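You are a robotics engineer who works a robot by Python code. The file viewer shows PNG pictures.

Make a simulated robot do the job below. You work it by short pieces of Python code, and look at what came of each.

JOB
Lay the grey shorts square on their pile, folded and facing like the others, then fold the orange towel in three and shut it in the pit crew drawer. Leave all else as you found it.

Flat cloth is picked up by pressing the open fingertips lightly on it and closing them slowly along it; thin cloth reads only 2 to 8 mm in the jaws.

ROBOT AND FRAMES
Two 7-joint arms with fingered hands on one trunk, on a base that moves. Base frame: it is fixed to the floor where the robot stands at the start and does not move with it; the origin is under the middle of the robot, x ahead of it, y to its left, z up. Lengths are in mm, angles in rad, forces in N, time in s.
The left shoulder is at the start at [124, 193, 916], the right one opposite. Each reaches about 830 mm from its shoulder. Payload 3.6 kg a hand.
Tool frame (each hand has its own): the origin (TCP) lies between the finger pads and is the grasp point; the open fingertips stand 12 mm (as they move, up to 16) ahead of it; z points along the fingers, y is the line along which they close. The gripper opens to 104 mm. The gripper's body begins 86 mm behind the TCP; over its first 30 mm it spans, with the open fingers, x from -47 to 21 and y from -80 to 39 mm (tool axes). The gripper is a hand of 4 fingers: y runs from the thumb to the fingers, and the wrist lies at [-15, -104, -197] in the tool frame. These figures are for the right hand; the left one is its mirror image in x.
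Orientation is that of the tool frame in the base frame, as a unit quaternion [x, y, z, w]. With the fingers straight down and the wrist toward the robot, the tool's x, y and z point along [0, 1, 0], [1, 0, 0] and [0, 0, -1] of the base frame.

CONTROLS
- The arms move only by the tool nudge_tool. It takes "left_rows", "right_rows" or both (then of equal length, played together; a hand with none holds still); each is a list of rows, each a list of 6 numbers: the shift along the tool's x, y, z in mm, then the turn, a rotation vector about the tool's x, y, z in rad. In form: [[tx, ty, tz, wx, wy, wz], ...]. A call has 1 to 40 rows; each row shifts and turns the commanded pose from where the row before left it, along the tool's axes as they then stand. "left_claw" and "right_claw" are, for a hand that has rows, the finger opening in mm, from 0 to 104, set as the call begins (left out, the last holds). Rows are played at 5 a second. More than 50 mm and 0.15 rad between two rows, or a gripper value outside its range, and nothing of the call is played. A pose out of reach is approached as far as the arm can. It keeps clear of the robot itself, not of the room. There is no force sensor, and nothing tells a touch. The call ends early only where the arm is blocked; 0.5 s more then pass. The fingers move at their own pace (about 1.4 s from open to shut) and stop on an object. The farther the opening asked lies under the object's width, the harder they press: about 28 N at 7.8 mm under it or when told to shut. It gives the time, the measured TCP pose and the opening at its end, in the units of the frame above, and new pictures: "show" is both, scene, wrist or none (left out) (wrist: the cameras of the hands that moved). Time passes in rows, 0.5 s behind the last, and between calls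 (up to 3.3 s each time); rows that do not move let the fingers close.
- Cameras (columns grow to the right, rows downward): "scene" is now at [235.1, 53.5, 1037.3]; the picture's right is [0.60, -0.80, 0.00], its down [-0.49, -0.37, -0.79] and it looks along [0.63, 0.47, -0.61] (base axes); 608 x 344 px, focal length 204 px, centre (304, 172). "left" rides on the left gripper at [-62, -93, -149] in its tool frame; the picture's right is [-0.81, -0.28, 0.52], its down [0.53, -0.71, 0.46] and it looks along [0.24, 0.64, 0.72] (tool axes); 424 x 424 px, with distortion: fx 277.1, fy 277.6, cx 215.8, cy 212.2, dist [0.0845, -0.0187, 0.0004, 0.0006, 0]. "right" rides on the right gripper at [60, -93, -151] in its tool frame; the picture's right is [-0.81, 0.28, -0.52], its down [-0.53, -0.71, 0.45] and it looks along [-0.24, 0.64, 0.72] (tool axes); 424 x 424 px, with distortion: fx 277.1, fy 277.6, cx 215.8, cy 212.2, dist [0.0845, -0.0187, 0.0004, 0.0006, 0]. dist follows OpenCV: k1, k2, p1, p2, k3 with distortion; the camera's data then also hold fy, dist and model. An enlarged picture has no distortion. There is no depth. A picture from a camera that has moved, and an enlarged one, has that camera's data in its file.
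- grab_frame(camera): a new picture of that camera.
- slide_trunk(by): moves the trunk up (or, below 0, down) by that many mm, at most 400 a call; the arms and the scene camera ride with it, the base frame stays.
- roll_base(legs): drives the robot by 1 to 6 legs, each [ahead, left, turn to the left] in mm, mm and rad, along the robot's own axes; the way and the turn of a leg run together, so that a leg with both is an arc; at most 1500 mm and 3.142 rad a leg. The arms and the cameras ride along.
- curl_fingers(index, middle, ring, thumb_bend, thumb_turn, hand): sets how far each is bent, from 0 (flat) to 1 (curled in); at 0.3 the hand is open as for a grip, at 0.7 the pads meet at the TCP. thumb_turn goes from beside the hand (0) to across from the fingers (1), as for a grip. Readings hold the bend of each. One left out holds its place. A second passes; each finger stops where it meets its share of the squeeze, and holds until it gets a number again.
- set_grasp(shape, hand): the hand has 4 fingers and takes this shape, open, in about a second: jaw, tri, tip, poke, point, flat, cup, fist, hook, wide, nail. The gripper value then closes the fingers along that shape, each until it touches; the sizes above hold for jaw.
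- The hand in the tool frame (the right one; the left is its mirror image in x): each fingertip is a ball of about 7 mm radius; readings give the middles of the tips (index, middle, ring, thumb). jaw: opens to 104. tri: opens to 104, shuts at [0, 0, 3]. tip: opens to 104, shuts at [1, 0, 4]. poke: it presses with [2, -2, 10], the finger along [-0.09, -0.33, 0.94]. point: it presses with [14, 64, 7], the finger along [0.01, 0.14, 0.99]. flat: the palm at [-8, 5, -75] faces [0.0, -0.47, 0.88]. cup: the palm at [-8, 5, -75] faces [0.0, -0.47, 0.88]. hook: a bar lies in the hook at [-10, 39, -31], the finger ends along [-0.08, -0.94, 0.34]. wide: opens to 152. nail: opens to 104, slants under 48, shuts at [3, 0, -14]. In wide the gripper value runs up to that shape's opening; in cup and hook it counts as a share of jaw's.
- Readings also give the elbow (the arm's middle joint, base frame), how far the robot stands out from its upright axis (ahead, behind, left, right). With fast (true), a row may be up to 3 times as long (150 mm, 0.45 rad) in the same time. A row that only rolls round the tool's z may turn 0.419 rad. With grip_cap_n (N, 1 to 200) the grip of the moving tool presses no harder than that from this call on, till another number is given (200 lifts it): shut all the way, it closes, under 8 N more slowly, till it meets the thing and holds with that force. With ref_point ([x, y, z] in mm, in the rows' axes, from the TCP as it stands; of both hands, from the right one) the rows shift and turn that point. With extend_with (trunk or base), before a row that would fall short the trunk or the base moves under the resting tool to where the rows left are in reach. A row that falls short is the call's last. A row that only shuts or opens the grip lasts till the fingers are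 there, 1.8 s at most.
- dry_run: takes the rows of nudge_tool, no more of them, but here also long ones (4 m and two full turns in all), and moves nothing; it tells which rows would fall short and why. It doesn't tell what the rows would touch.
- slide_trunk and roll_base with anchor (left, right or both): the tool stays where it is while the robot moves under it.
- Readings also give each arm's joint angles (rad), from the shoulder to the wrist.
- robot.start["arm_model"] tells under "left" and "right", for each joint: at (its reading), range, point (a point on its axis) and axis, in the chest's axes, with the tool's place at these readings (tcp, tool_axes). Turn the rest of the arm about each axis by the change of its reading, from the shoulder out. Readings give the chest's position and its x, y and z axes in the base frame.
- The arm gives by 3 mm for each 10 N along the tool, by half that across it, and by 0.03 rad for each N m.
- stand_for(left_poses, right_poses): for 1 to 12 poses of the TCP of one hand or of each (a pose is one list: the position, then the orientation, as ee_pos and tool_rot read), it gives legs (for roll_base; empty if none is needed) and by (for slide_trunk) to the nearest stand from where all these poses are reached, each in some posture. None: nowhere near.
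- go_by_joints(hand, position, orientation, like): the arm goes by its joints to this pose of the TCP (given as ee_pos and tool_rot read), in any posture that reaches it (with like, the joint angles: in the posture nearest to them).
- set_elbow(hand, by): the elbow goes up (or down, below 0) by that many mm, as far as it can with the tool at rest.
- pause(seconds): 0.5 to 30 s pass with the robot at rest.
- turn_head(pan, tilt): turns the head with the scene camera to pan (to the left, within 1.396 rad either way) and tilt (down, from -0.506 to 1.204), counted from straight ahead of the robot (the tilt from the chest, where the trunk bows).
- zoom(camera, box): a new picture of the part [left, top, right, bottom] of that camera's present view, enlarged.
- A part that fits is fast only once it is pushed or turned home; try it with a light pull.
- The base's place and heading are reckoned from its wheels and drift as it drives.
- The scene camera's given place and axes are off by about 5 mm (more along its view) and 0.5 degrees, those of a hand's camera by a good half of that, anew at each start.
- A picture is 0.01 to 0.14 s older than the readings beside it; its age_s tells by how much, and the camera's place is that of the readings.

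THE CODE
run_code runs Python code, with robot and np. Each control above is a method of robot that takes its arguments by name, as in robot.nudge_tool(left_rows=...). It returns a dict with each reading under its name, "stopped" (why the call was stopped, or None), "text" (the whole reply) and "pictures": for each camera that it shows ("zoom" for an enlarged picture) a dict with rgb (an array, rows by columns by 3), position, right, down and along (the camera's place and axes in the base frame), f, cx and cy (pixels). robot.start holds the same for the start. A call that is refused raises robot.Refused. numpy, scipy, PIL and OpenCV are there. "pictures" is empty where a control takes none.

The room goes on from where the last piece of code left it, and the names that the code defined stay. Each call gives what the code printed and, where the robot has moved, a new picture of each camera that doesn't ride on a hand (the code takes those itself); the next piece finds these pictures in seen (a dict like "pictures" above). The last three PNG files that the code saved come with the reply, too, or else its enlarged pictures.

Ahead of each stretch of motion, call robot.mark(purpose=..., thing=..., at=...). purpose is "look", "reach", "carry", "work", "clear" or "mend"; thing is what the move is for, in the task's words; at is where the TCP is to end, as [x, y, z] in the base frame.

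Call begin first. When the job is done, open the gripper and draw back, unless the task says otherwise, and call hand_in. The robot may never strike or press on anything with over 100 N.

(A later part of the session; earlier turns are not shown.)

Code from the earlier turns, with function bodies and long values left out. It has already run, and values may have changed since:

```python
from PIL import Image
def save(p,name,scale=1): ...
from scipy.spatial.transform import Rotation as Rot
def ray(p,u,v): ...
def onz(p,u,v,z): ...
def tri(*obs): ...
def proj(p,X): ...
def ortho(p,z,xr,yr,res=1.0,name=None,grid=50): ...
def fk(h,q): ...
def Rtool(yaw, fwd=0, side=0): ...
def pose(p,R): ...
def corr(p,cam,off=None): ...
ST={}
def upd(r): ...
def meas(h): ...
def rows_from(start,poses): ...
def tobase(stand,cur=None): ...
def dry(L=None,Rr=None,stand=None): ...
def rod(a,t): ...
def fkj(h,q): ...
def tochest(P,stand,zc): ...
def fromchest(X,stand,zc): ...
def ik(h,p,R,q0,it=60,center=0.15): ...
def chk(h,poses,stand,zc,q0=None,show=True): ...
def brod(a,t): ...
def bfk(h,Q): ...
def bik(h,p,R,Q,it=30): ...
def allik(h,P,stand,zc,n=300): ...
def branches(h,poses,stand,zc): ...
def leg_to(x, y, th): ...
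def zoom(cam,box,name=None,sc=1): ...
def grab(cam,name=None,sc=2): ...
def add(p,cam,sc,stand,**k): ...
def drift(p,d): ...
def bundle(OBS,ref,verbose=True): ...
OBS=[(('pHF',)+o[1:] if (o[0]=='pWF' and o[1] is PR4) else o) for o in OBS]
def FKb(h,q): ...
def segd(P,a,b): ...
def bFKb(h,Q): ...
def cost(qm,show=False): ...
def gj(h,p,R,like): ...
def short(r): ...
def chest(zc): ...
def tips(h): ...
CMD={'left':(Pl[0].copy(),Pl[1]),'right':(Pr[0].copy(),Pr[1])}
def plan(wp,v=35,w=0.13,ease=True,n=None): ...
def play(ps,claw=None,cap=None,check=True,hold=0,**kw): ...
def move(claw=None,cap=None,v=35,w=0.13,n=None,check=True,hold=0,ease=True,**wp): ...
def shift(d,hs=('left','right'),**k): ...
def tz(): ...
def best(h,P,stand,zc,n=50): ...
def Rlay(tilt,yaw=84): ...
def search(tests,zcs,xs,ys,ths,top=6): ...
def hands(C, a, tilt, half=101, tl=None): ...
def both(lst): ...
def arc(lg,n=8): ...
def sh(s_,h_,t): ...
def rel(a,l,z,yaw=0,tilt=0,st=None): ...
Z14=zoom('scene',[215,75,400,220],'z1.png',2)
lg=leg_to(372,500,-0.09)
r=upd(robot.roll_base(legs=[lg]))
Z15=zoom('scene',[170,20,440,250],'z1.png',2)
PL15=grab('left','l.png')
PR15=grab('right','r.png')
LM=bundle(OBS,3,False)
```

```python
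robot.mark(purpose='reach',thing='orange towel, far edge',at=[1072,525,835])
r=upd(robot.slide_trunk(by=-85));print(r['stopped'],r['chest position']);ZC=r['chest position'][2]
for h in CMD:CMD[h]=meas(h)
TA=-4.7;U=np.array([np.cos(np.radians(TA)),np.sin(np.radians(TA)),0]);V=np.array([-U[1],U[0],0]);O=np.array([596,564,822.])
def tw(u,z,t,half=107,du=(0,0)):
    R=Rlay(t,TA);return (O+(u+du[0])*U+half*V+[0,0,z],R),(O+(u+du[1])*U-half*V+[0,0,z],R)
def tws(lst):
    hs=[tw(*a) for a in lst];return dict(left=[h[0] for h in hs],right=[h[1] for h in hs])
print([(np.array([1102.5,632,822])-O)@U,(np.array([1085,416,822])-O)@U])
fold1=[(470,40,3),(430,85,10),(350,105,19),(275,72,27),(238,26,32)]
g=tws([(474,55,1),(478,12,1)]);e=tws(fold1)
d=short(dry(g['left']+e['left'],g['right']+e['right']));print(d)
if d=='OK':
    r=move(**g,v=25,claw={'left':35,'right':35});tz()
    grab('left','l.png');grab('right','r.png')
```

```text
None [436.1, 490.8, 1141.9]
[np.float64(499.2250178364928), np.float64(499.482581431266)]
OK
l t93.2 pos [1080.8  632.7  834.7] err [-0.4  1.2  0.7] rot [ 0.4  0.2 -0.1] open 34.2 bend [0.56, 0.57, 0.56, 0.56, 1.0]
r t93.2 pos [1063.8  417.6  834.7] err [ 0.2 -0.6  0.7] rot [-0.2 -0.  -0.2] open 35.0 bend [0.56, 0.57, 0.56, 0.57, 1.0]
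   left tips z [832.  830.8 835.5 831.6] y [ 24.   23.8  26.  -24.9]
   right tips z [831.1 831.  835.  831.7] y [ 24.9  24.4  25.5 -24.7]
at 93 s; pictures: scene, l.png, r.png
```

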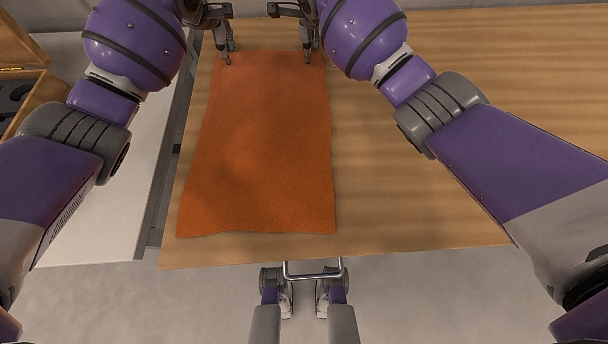

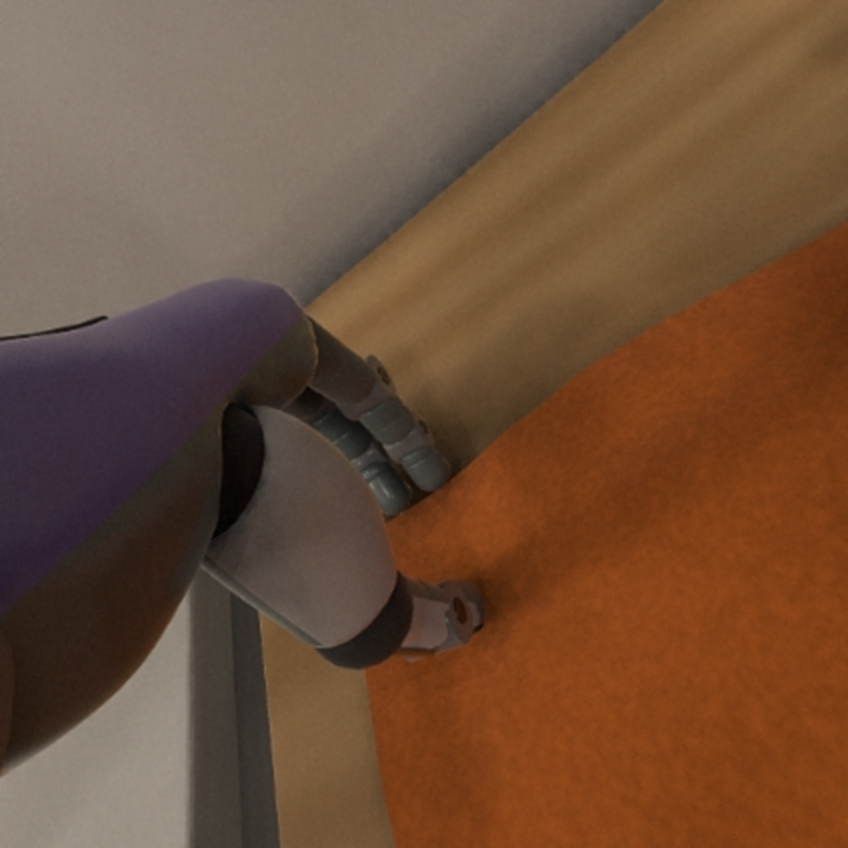

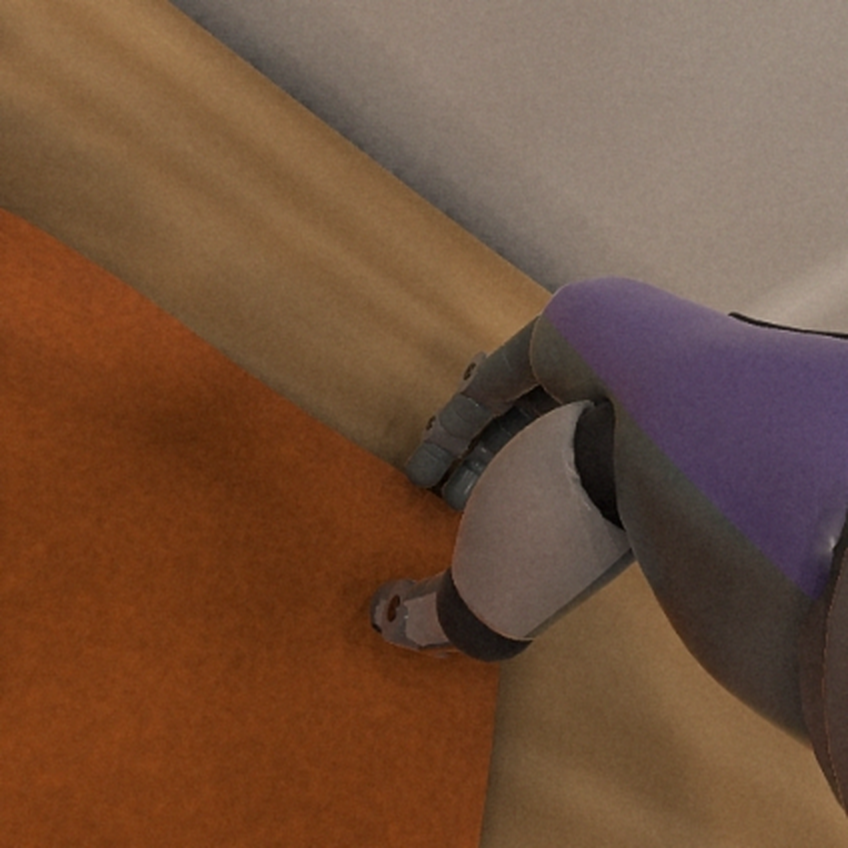

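```python
robot.mark(purpose='work',thing='pinch the far edge of the orange towel',at=[1072,525,833])
r=shift([0,0,-2],n=1,check=False)
r=shift([0,0,0],n=1,hold=5,check=False,claw={'left':0,'right':0},cap=7.5);tz()
grab('left','l.png');grab('right','r.png');0
```

```text
l t93.7 pos [1081.3  632.6  833.9] err [0.1 1.1 1.9] rot [ 0.4  0.2 -0.1] open 36.4 bend [0.57, 0.57, 0.56, 0.56, 1.0]
r t93.7 pos [1063.7  417.6  834.3] err [ 0.1 -0.6  2.3] rot [-0.2 -0.  -0.2] open 35.8 bend [0.56, 0.57, 0.56, 0.56, 1.0]
l t95.4 pos [1081.3  631.8  835.1] err [0.1 0.3 3.1] rot [ 0.2  0.2 -0.2] open 0.0 bend [0.68, 0.7, 0.71, 0.7, 1.0]
r t95.4 pos [1064.1  418.4  835.2] err [0.5 0.2 3.2] rot [-0.1 -0.1 -0.1] open 0.8 bend [0.7, 0.71, 0.72, 0.64, 1.0]
   left tips z [830.3 830.5 833.5 830.8] y [  6.4   3.7  -0.2 -14. ]
   right tips z [830.9 831.1 835.5 831.2] y [  2.8   2.7  -0.5 -17.5]
at 96 s; pictures: scene, l.png, r.png
```

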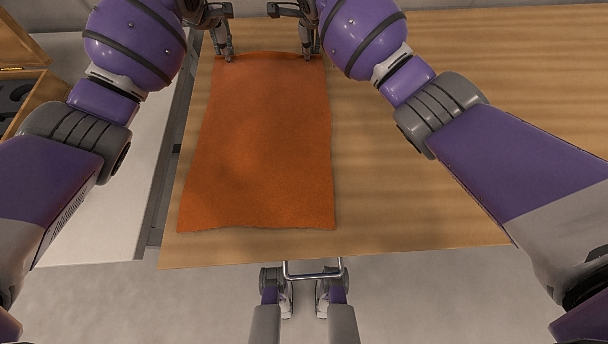

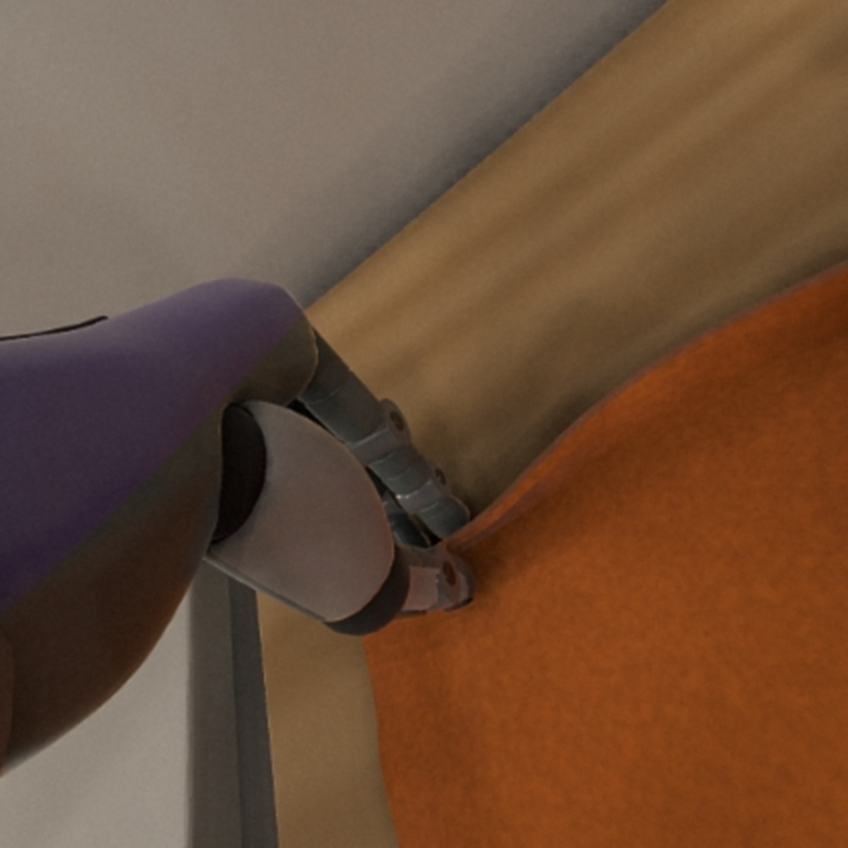

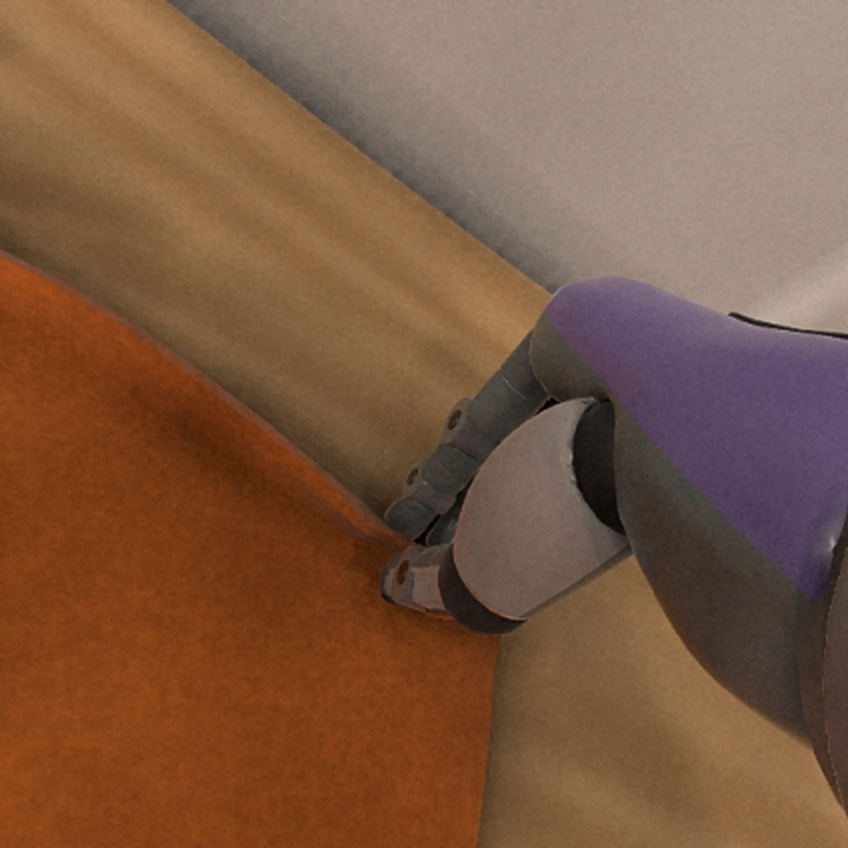

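```python
robot.mark(purpose='work',thing='fold the far third of the orange towel',at=[840,545,850])
ps=plan(tws([(472,40,3),(434,85,10),(358,104,19),(285,72,27),(250,27,32)]),v=24,w=0.1)
ps={h:[CMD[h]]*2+ps[h] for h in ps}
r=play(ps,claw={'left':0,'right':0},cap=20);tz()
grab('left','l.png');Z17=zoom('scene',[150,60,420,260],'z1.png',2)
def uvmap(p,z,name,ur=(-60,560),vr=(-220,220),res=0.7):
    R=Rot.from_euler('z',-TA,degrees=True).as_matrix();q=dict(p);q['position']=R@(np.asarray(p['position'])-[O[0],O[1],0])
    for k in('right','down','along'):q[k]=R@np.asarray(p[k])
    return ortho(q,z,ur,vr,res,name)
uvmap(corr(Z17,'scene'),828,'o1.png');0
```

```text
STOPPED stopped in row 17 (right hand): the arm was blocked; the commanded pose is now the measured one
time: 100.5
left_ee_pos: [861.2, 651.3, 861.3]
left_tool_rot: [0.709, 0.653, 0.182, 0.196]
left_opening: 0.0
left_shape: jaw
left_bend: [0.7, 0.7, 0.72, 0.68, 1.0]
left_fingertips: [[-6.5, 2.7, 3.6], [6.0, 3.1, 6.3], [27.7, -0.2, 1.7], [-1.2, -11.8, 3.9]]
left_joint angles: [0.482, 0.908, -0.454, 2.471, -0.216, -1.126, 1.072]
left_elbow: [509.1, 916.0, 929.0]
right_ee_pos: [844.0, 436.4, 861.5]
right_tool_rot: [0.709, 0.653, 0.18, 0.196]
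right_opening: 0.0
right_shape: jaw
right_bend: [0.7, 0.71, 0.72, 0.67, 1.0]
right_fingertips: [[5.7, 2.7, 4.7], [-9.0, 0.7, 4.1], [-28.5, -0.5, -0.3], [-0.7, -12.9, 3.6]]
right_joint angles: [1.112, 0.463, -1.241, 2.29, -0.433, -1.644, 1.201]
right_elbow: [590.0, 168.0, 893.0]
left joints allow a turn about the tool's z of: [1.047, -1.396]
right joints allow a turn about the tool's z of: [1.396, -5.585]
trunk travel left (down, up): [-365.0, 171.0]
robot x, y, heading: [374.4, 495.5, -0.096]
stands out: [500.0, 270.0, 500.0, 370.0]
chest position: [436.1, 490.8, 1142.3]
chest axes: [[0.8558, -0.0824, -0.5107], [0.0959, 0.9954, 0.0], [0.5084, -0.049, 0.8597]]
head pan, tilt: [0.002, 1.15]
stopped in row 17 (right hand): the arm was blocked; the commanded pose is now the measured one
l t100.5 pos [861.2 651.3 861.3] err [0. 0. 0.] rot [0. 0. 0.] open 0.0 bend [0.7, 0.7, 0.72, 0.68, 1.0]
r t100.5 pos [844.  436.4 861.5] err [0. 0. 0.] rot [0. 0. 0.] open 0.0 bend [0.7, 0.71, 0.72, 0.67, 1.0]
   left tips z [859.6 857.5 859.8 851.9] y [  2.7   3.1  -0.2 -11.8]
   right tips z [858.8 858.3 861.5 851.8] y [  2.7   0.7  -0.5 -12.9]
at 101 s; pictures: scene, l.png, z1.png, o1.png
```

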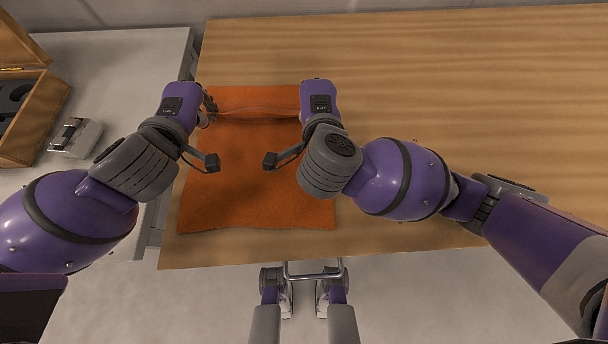

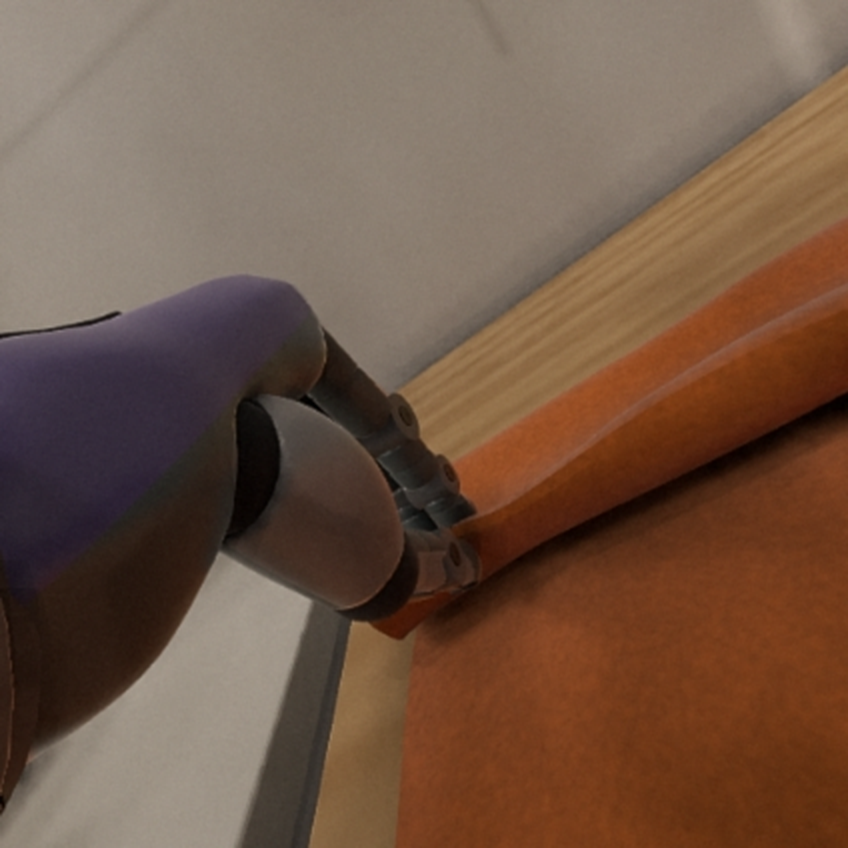

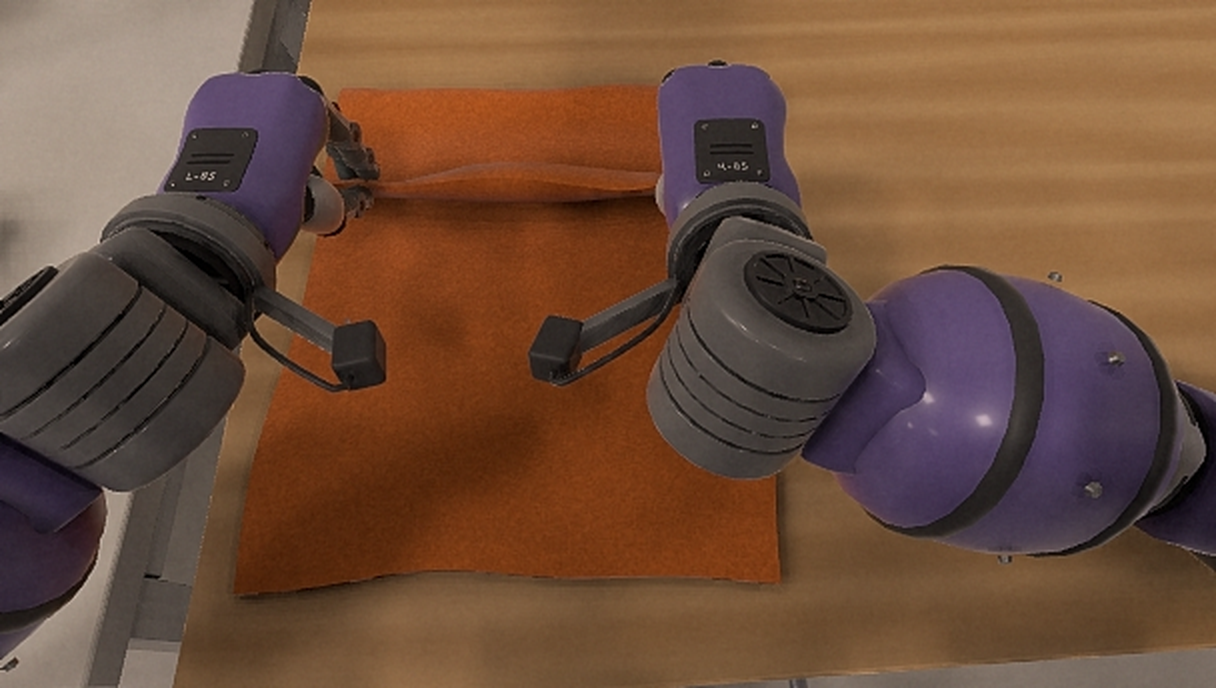

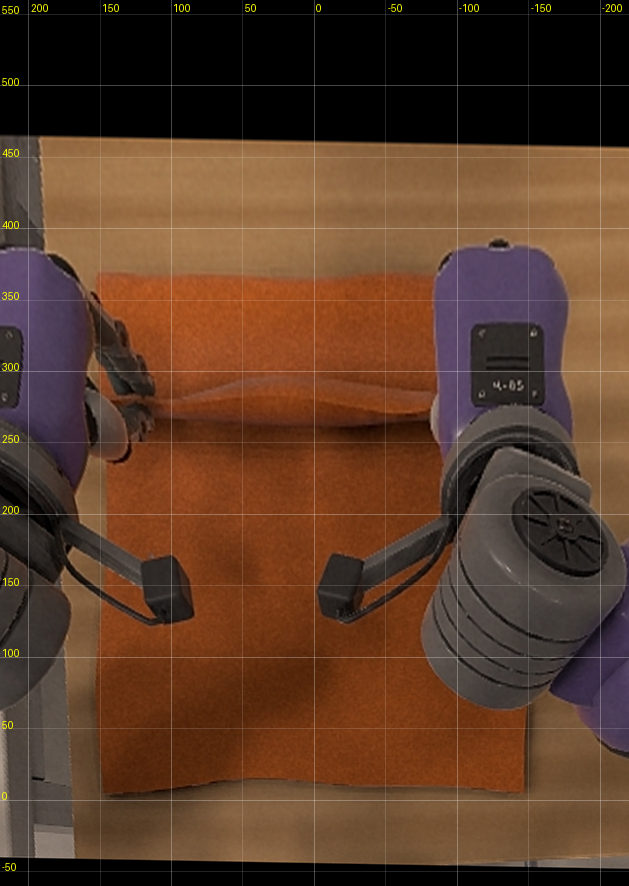

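```python
robot.mark(purpose='mend',thing='elbows clear of the tables',at=[850,545,861])
for h,by in (('right',170),('left',130)):
    r=upd(robot.set_elbow(hand=h,by=by));print(h,r['stopped'],r['time'],r[h+'_elbow'],r[h+'_joint angles'],r[h+'_ee_pos'])
for h in CMD:print(h,meas(h)[0]-CMD[h][0])
```

```text
right None 102.1 [711.0, 167.0, 1062.0] [1.911, 0.421, -2.009, 2.292, -0.007, -1.822, 1.962] [844.1, 436.6, 861.6]
left None 104.0 [609.0, 952.0, 1056.0] [1.529, 1.223, -1.662, 2.473, -0.293, -1.285, 1.695] [861.3, 651.0, 861.1]
left [ 0.1 -0.3 -0.2]
right [ 0.   0.3 -0.1]
at 104 s; pictures: scene
```

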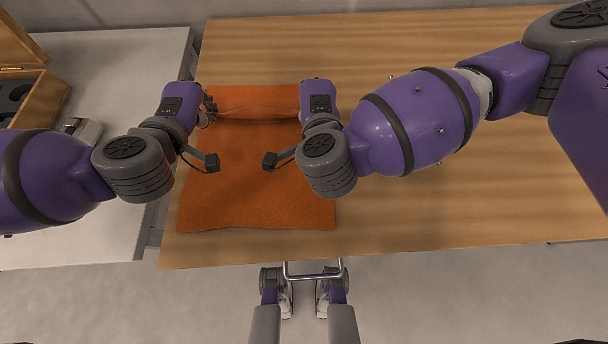

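```python
robot.mark(purpose='work',thing='fold the far third of the orange towel',at=[815,546,848])
r=move(**tws([(221,27,18)]),v=15,w=0.08)
print(ST['left_elbow'],ST['right_elbow'],ST['left_joint angles'],ST['right_joint angles'])
Z17=zoom('scene',[150,60,420,260],'z1.png',2);uvmap(corr(Z17,'scene'),830,'o1.png');0
```

```text
NOT PLAYED left hand would fall short: row 3, 4 (row 3: joint 4 at its end (1 is at the shoulder); short by 6.0 mm and 0.035 rad; the last pose is in reach with the trunk moved by 50.0 mm; with extend_with the robot looks for a place from which the rows are in reach)
[609.0, 952.0, 1056.0] [711.0, 167.0, 1061.0] [1.529, 1.223, -1.662, 2.473, -0.293, -1.285, 1.695] [1.909, 0.421, -2.004, 2.292, -0.003, -1.822, 1.957]
at 104 s; pictures: scene, z1.png, o1.png
```

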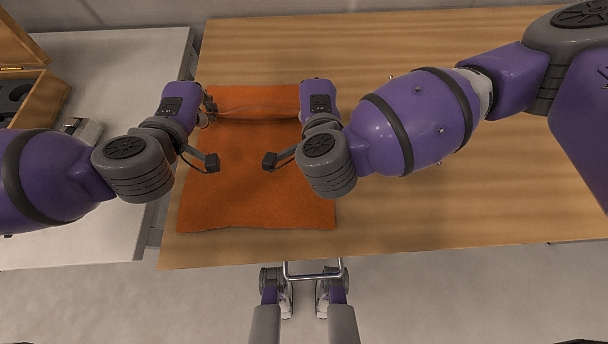

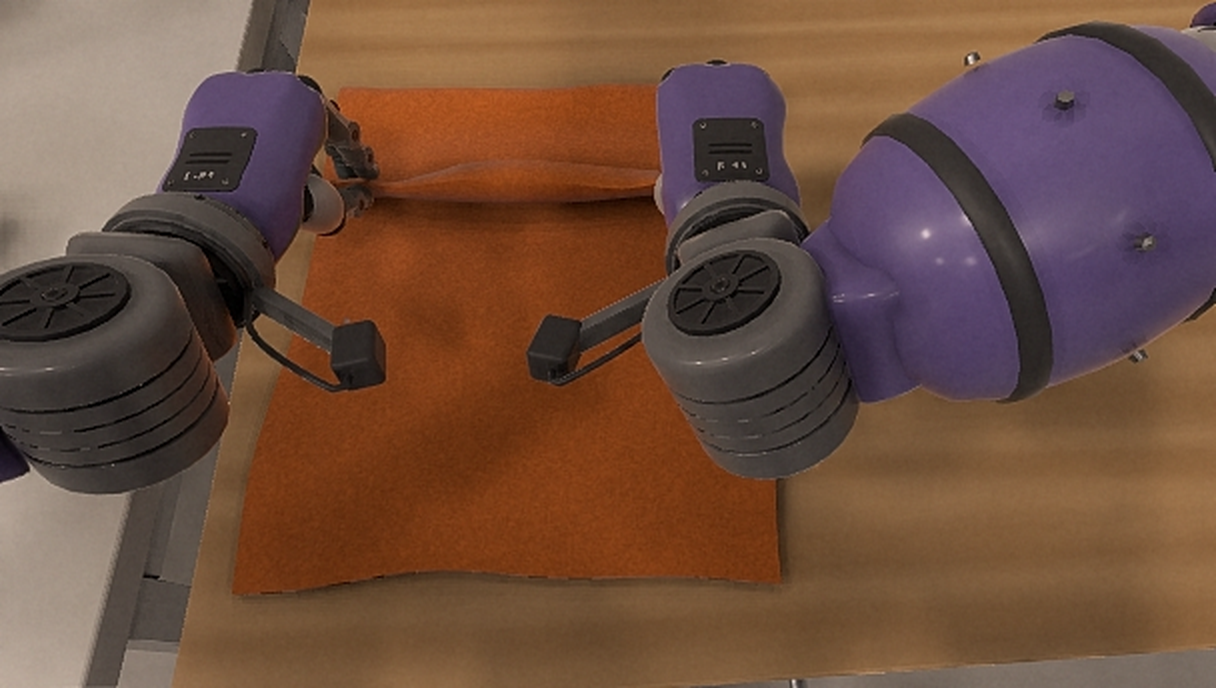

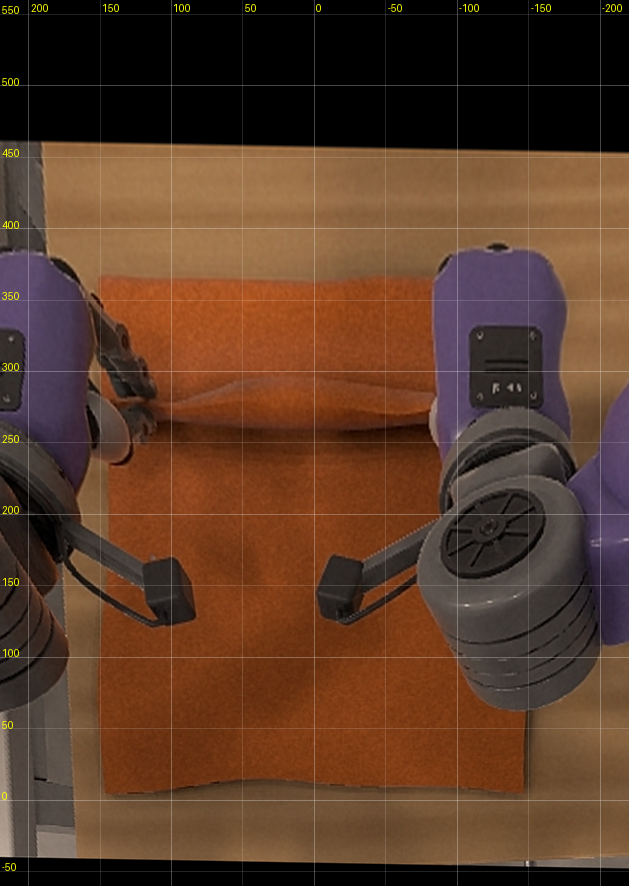

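```python
lg=leg_to(212,588,-0.08);print(lg)
r=upd(robot.roll_base(legs=[lg],anchor='both'));print(r['stopped'],r['time'],r['robot x, y, heading']);STAND=ST['robot x, y, heading']
for h in CMD:print(h,meas(h)[0]-CMD[h][0],ST[h+'_joint angles'],ST[h+'_elbow']);CMD[h]=meas(h)
Z17=zoom('scene',[190,10,420,200],'z1.png',2);uvmap(corr(Z17,'scene'),830,'o1.png');0
```

```text
[-169.90290322147771, 77.87013971990908, 0.016]
None 108.4 [215.0, 594.9, -0.081]
left [-0.2  3.2  0. ] [1.693, 0.721, -1.546, 1.85, -0.014, -1.126, 1.555] [552.0, 943.0, 1031.0]
right [1.  3.3 0.5] [2.039, 0.628, -1.993, 1.84, 0.063, -1.154, 1.883] [530.0, 211.0, 1102.0]
at 108 s; pictures: scene, z1.png, o1.png
```

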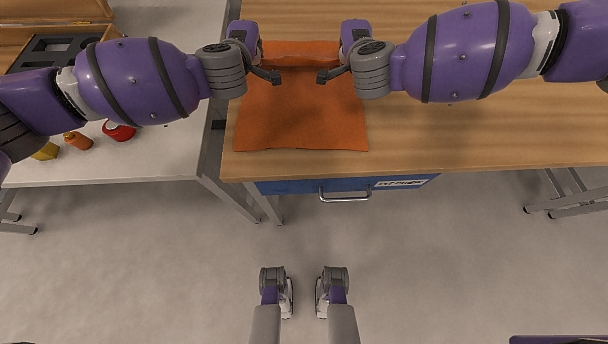

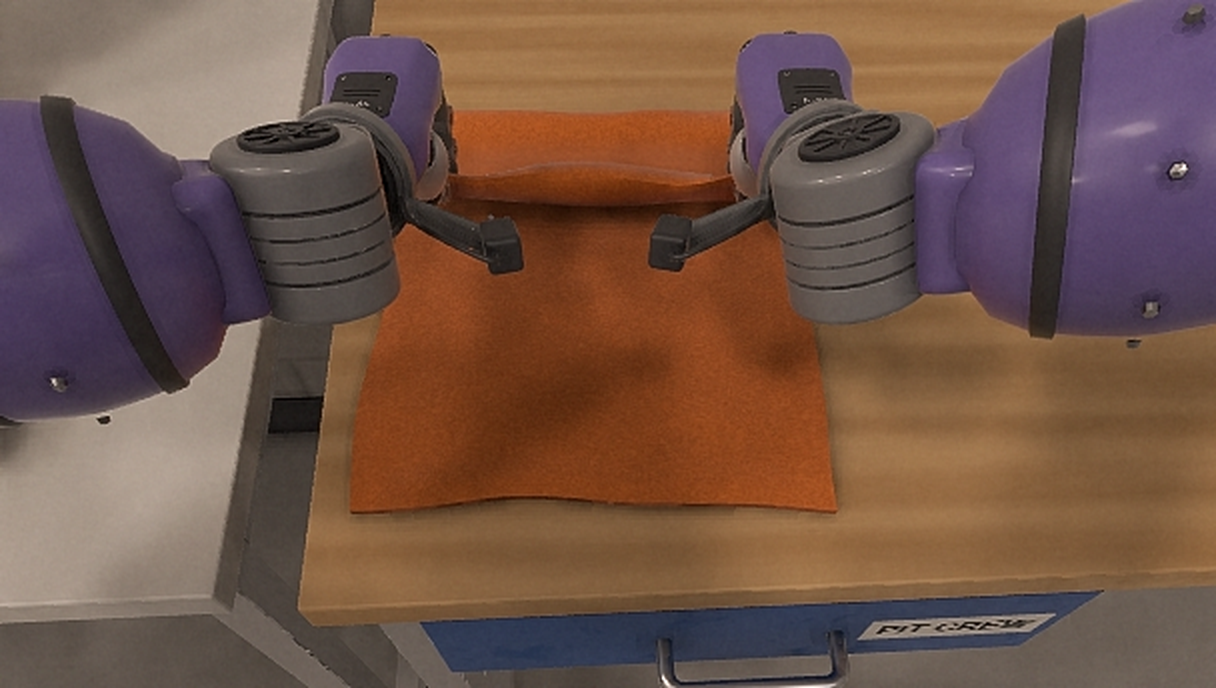

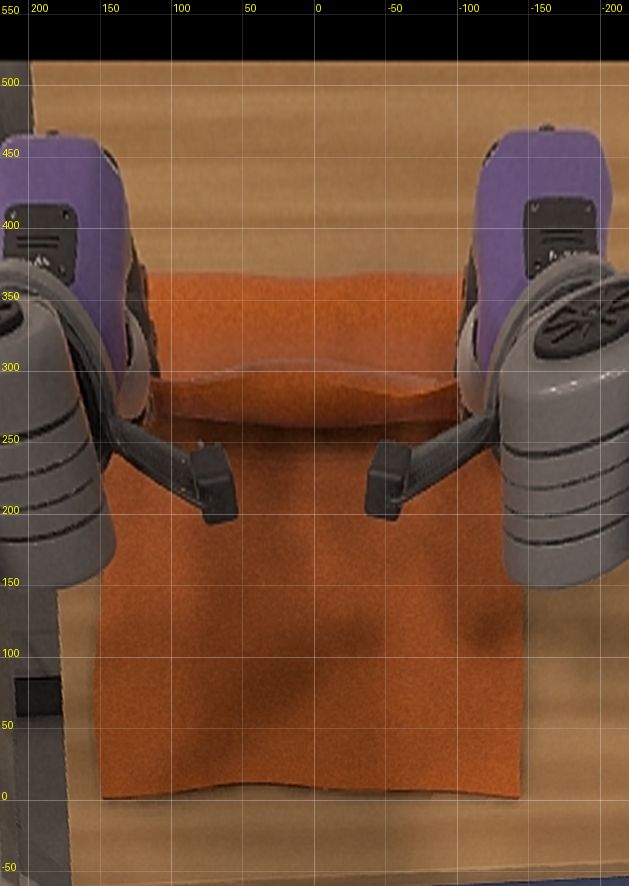

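```python
O=O+2.0*V
r=move(**tws([(221,26,27)]),v=13,w=0.08)
print(ST['left_elbow'],ST['right_elbow'],ST['left_joint angles'],ST['right_joint angles'])
Z17=zoom('scene',[190,10,420,200],'z1.png',2);uvmap(corr(Z17,'scene'),832,'o1.png');0
```

```text
l t109.9 pos [825.5 655.  847.8] err [ 0.3  0.5 -0.2] rot [ 0.  -0.1  0. ] open 0.0 bend [0.7, 0.7, 0.72, 0.68, 1.0]
r t109.9 pos [807.3 441.3 848. ] err [-0.4  0.1  0. ] rot [-0. -0.  0.] open 0.0 bend [0.7, 0.71, 0.72, 0.67, 1.0]
[544.0, 951.0, 1026.0] [522.0, 201.0, 1100.0] [1.658, 0.754, -1.545, 1.957, 0.023, -1.199, 1.539] [2.032, 0.668, -2.005, 1.955, 0.099, -1.213, 1.876]
at 110 s; pictures: scene, z1.png, o1.png
```

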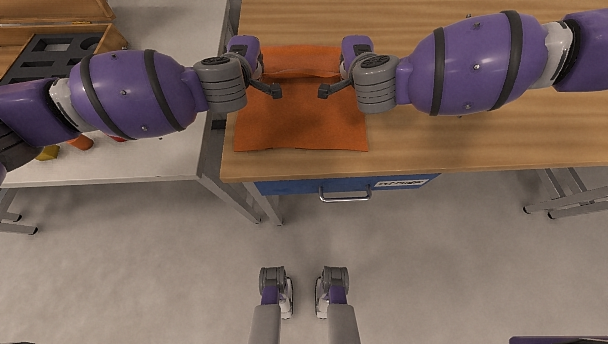

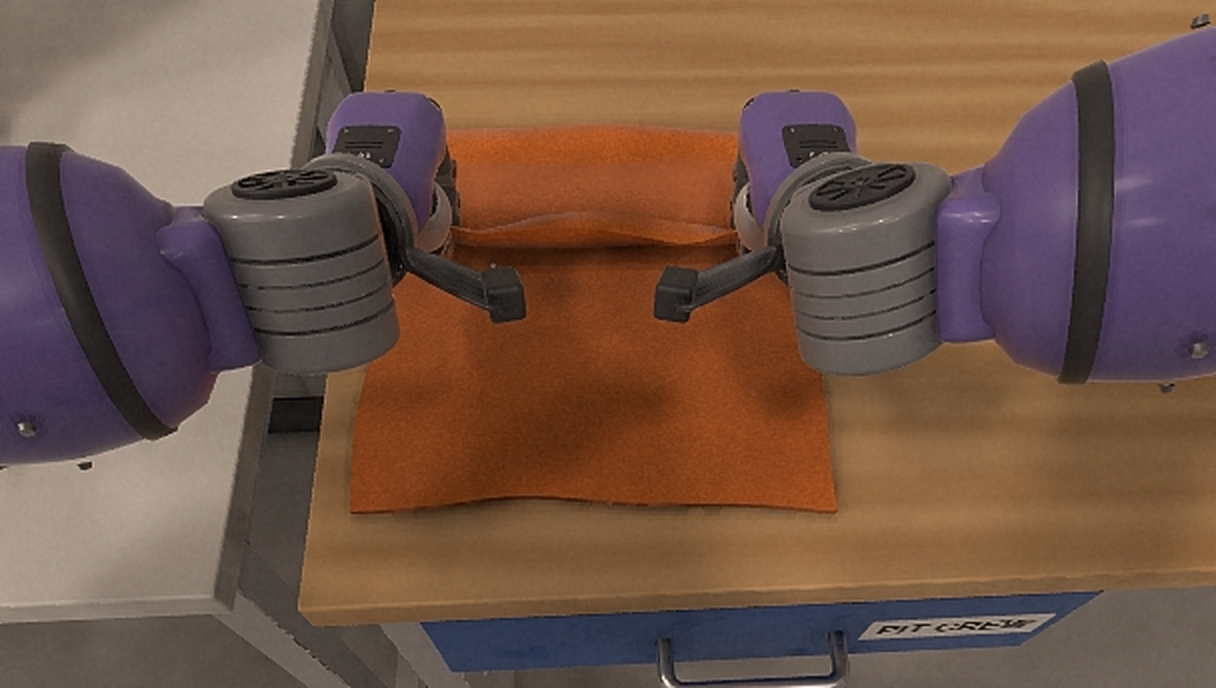

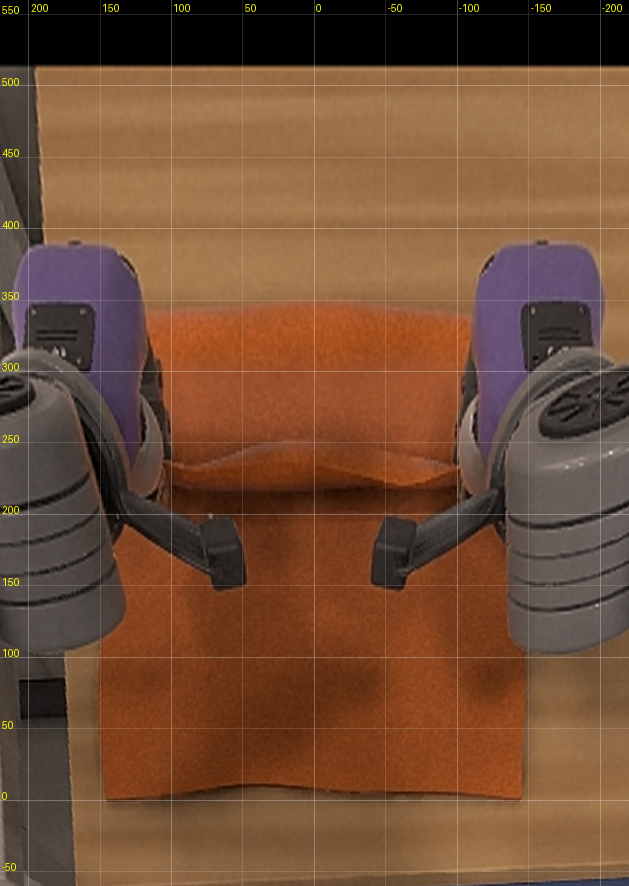

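```python
robot.mark(purpose='clear',thing='orange towel',at=[790,548,885])
ps={h:[] for h in CMD}
for a in ((220,28,26),(218,33,24),(212,40,22)):
    l_,r_=tw(*a);ps['left'].append(l_);ps['right'].append(r_)
sv=dict(CMD);CMD.update({h:ps[h][-1] for h in ps});p2=plan(tws([(180,66,17),(90,72,7),(30,40,-1)]),v=32);CMD.update(sv)
robot.mark(purpose='reach',thing='orange towel, near edge',at=[626,563,834])
r=play({h:ps[h]+p2[h] for h in ps},claw={'left':35,'right':35})
print(ST['left_elbow'],ST['right_elbow'],ST['left_joint angles'],ST['right_joint angles'])
PL18=grab('left','l.png');PR18=grab('right','r.png');Z18=zoom('scene',[190,10,420,200],'z1.png',2)
```

```text
l t112.5 pos [634.7 670.6 862.3] err [-0.1  0.4  0.3] rot [-0.2 -0.3 -0.1] open 36.2 bend [0.56, 0.57, 0.56, 0.56, 1.0]
r t112.5 pos [617.1 457.1 862.2] err [-0.2  0.2  0.2] rot [-0.  -0.2  0.1] open 34.0 bend [0.56, 0.56, 0.57, 0.57, 1.0]
[529.0, 984.0, 1057.0] [498.0, 172.0, 1138.0] [1.751, 0.888, -1.506, 2.473, 0.632, -1.599, 1.543] [2.18, 0.792, -1.958, 2.464, 0.705, -1.443, 1.82]
at 113 s; pictures: scene, l.png, r.png, z1.png
```

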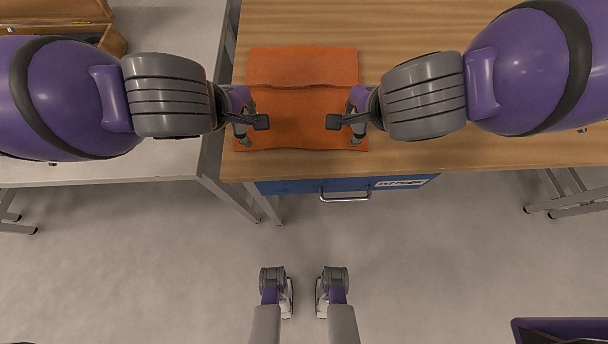

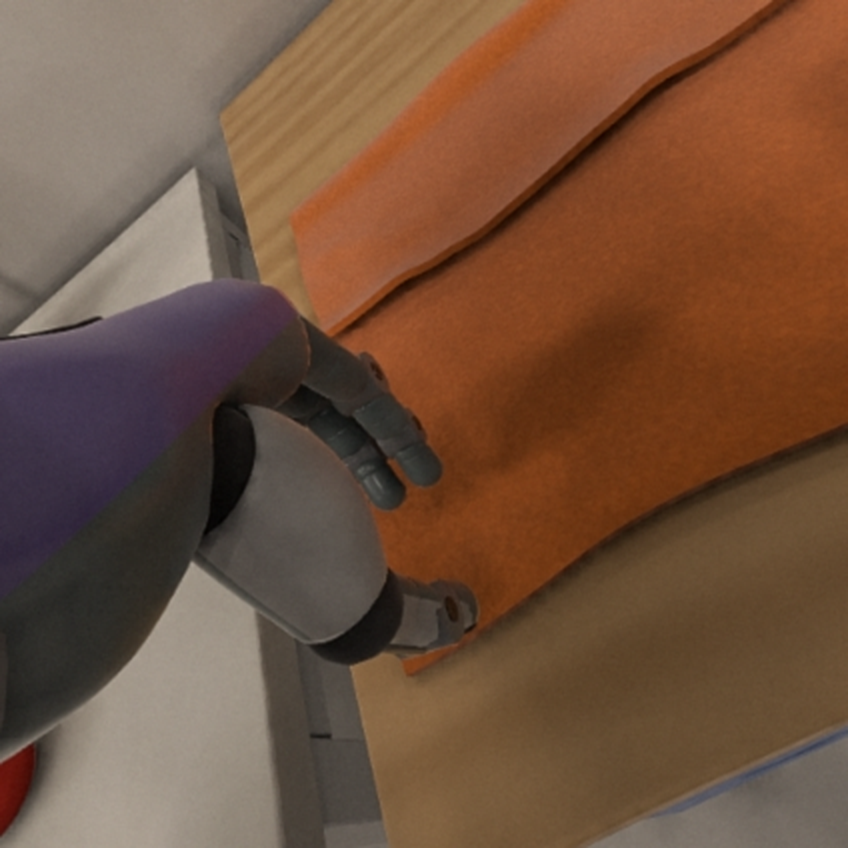

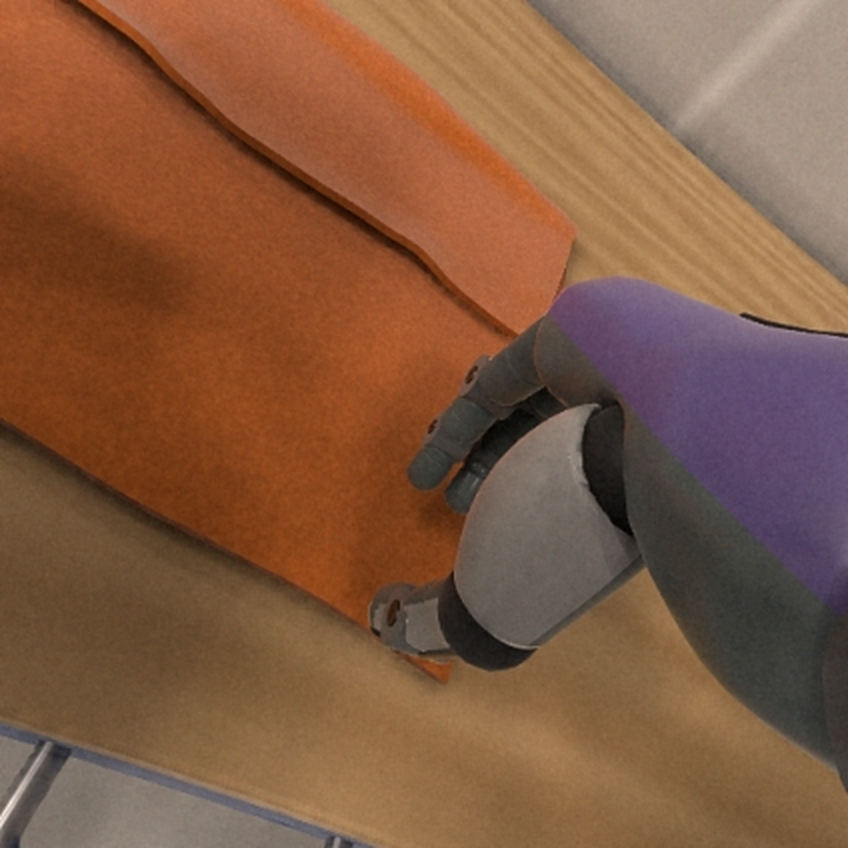

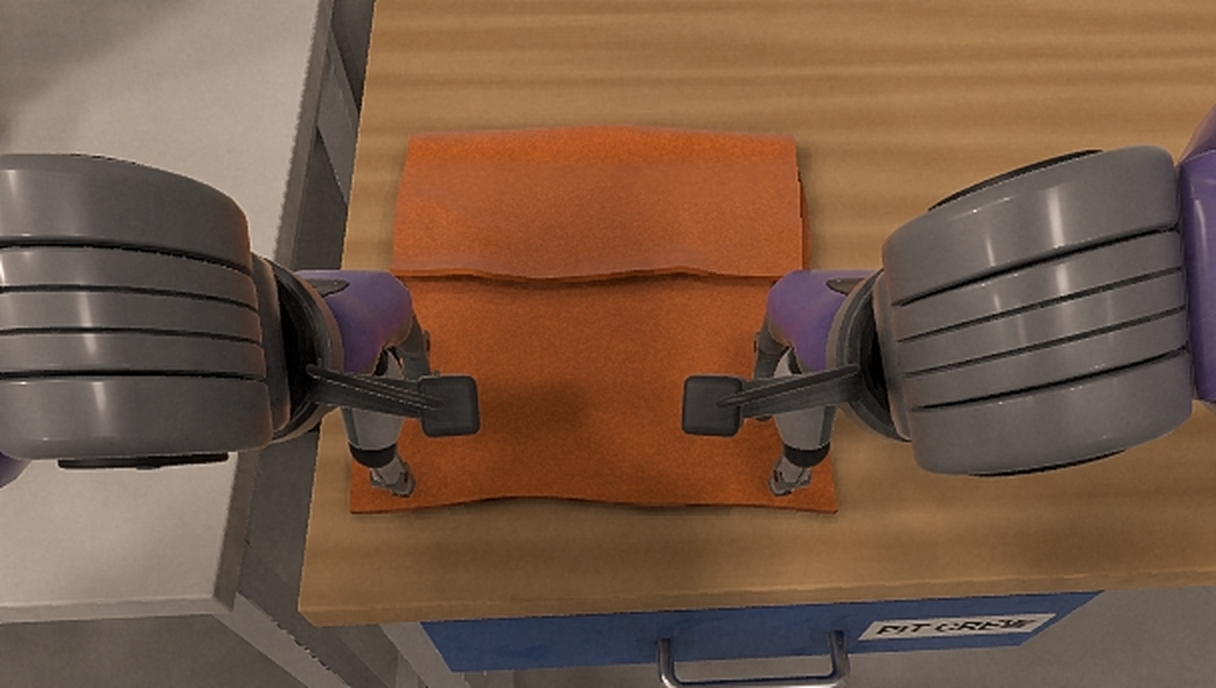

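```python
a=uvmap(corr(Z18,'scene'),829,None);b=uvmap(corr(PL18,'left'),828,None);c=uvmap(corr(PR18,'right'),828,None)
W_=Image.new('RGB',(a.width*3,a.height));[W_.paste(im,(i*a.width,0)) for i,im in enumerate((b,a,c))];W_.save('o1.png')
def uv(X):return np.round([(X-O)@U,(X-O)@V,X[2]],1)
print('NL',uv(tri((corr(Z18,'scene'),351/2,512/2),(corr(PL18,'left'),408/2,675/2))[0]),'NR',uv(tri((corr(Z18,'scene'),837/2,513/2),(corr(PR18,'right'),445/2,683/2))[0]))
print('FL',uv(tri((corr(Z18,'scene'),410/2,135/2),(corr(PL18,'left'),293/2,215/2))[0]),'FR',uv(tri((corr(Z18,'scene'),795/2,138/2),(corr(PR18,'right'),575/2,231/2))[0]))
```

```text
NL [  7.1 150.5 821.8] NR [   5.7 -148.   821.9]
FL [335.7 144.6 832.9] FR [ 346.4 -157.4  822.8]
at 113 s; pictures: o1.png
```

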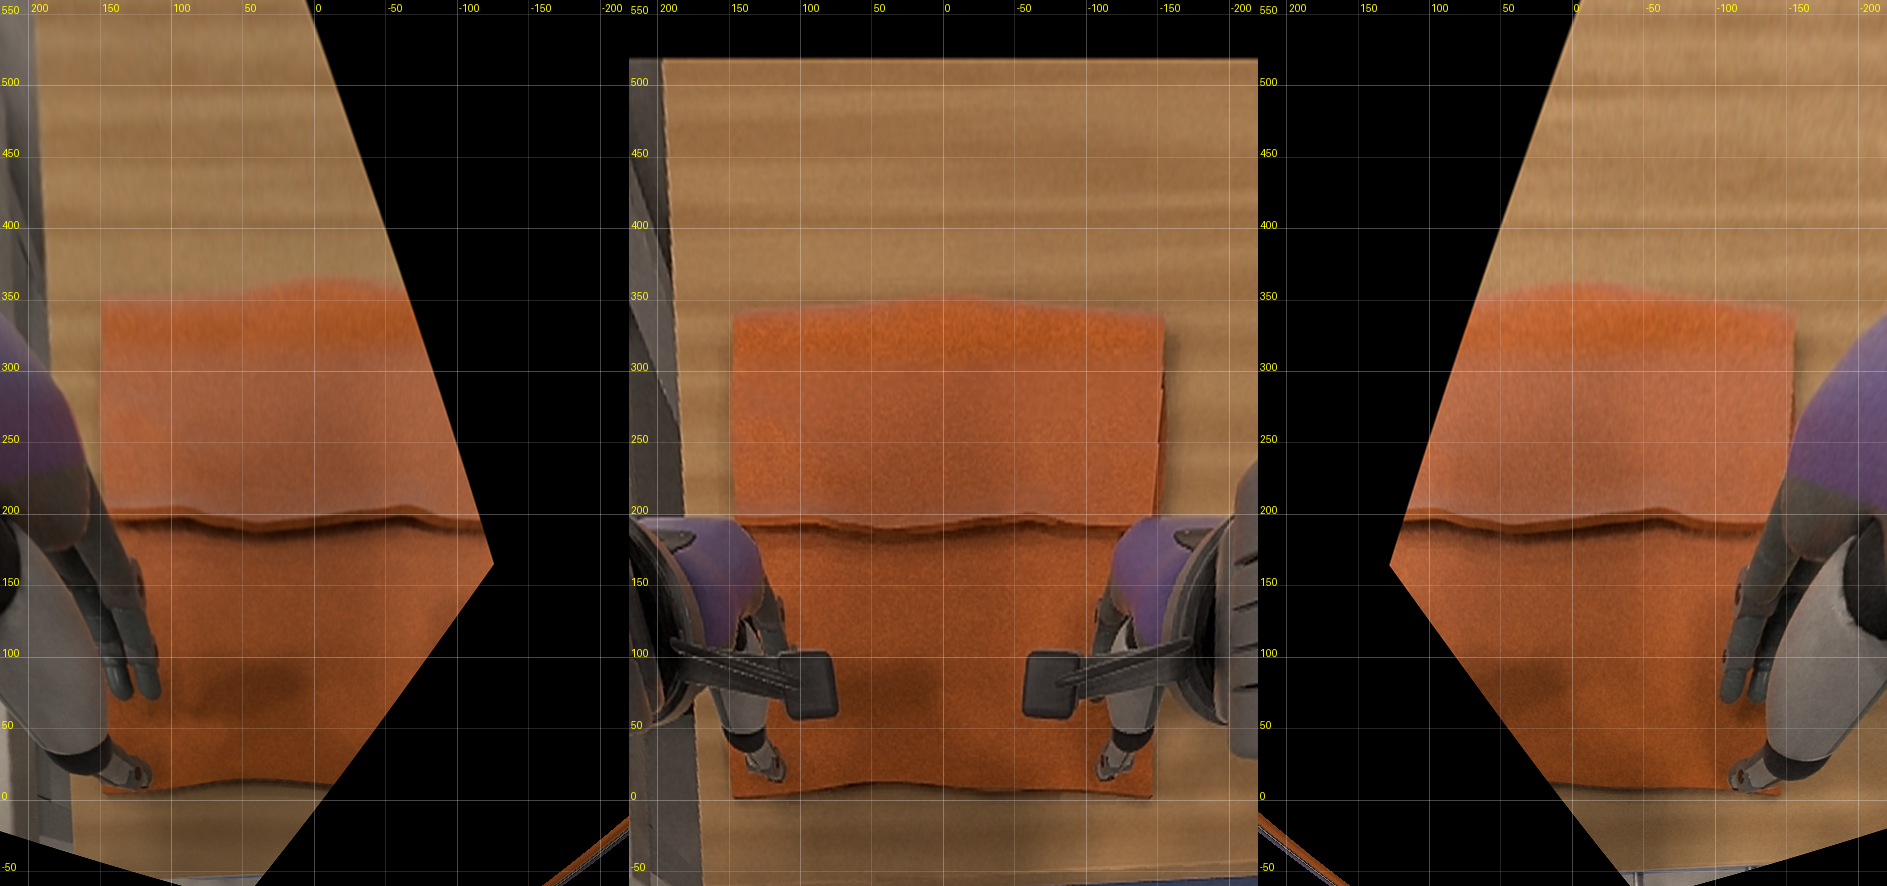

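```python
fold2=[(48,38,-3),(88,85,-7),(170,106,-11),(255,78,-15),(303,36,-18)]
g=tws([(31,10,1)]);e=tws(fold2)
d=short(dry(g['left']+e['left'],g['right']+e['right']));print(d)
if d=='OK':
    r=move(**g,v=12);tz()
    robot.mark(purpose='work',thing='pinch the near edge of the orange towel',at=[633,563,833])
    r=move(**tws([(39,10.3,1)]),n=4,ease=False,hold=2,check=False,claw={'left':0,'right':0},cap=7.5);tz()
    grab('left','l.png');grab('right','r.png');Z19=zoom('scene',[190,10,420,200]);uvmap(corr(Z19,'scene'),829,'o1.png')
```

```text
OK
l t114.0 pos [636.  669.9 834. ] err [ 0.2 -0.2  2. ] rot [-0.2 -0.  -0.1] open 36.0 bend [0.57, 0.57, 0.56, 0.56, 1.0]
r t114.0 pos [618.6 457.3 834.1] err [0.3 0.5 2.1] rot [-0.  -0.1  0.1] open 34.2 bend [0.57, 0.57, 0.57, 0.57, 1.0]
   left tips z [830.6 830.7 834.3 829.9] y [ 25.3  23.6  25.3 -25.8]
   right tips z [830.6 830.5 834.7 831.4] y [ 24.   24.4  25.1 -26. ]
l t115.7 pos [644.5 668.9 835.3] err [ 0.7 -0.5  3. ] rot [-0.2 -0.2  0.1] open 0.0 bend [0.67, 0.7, 0.72, 0.7, 1.0]
r t115.7 pos [626.8 456.8 835.2] err [0.5 0.6 2.9] rot [-0.  -0.1 -0.1] open 0.0 bend [0.67, 0.7, 0.72, 0.7, 1.0]
   left tips z [831.2 830.5 833.8 831.4] y [  8.    5.7  -0.7 -12. ]
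   right tips z [830.3 831.2 835.6 830.8] y [  6.4   4.1   0.4 -11.3]
at 116 s; pictures: scene, l.png, r.png, o1.png
```

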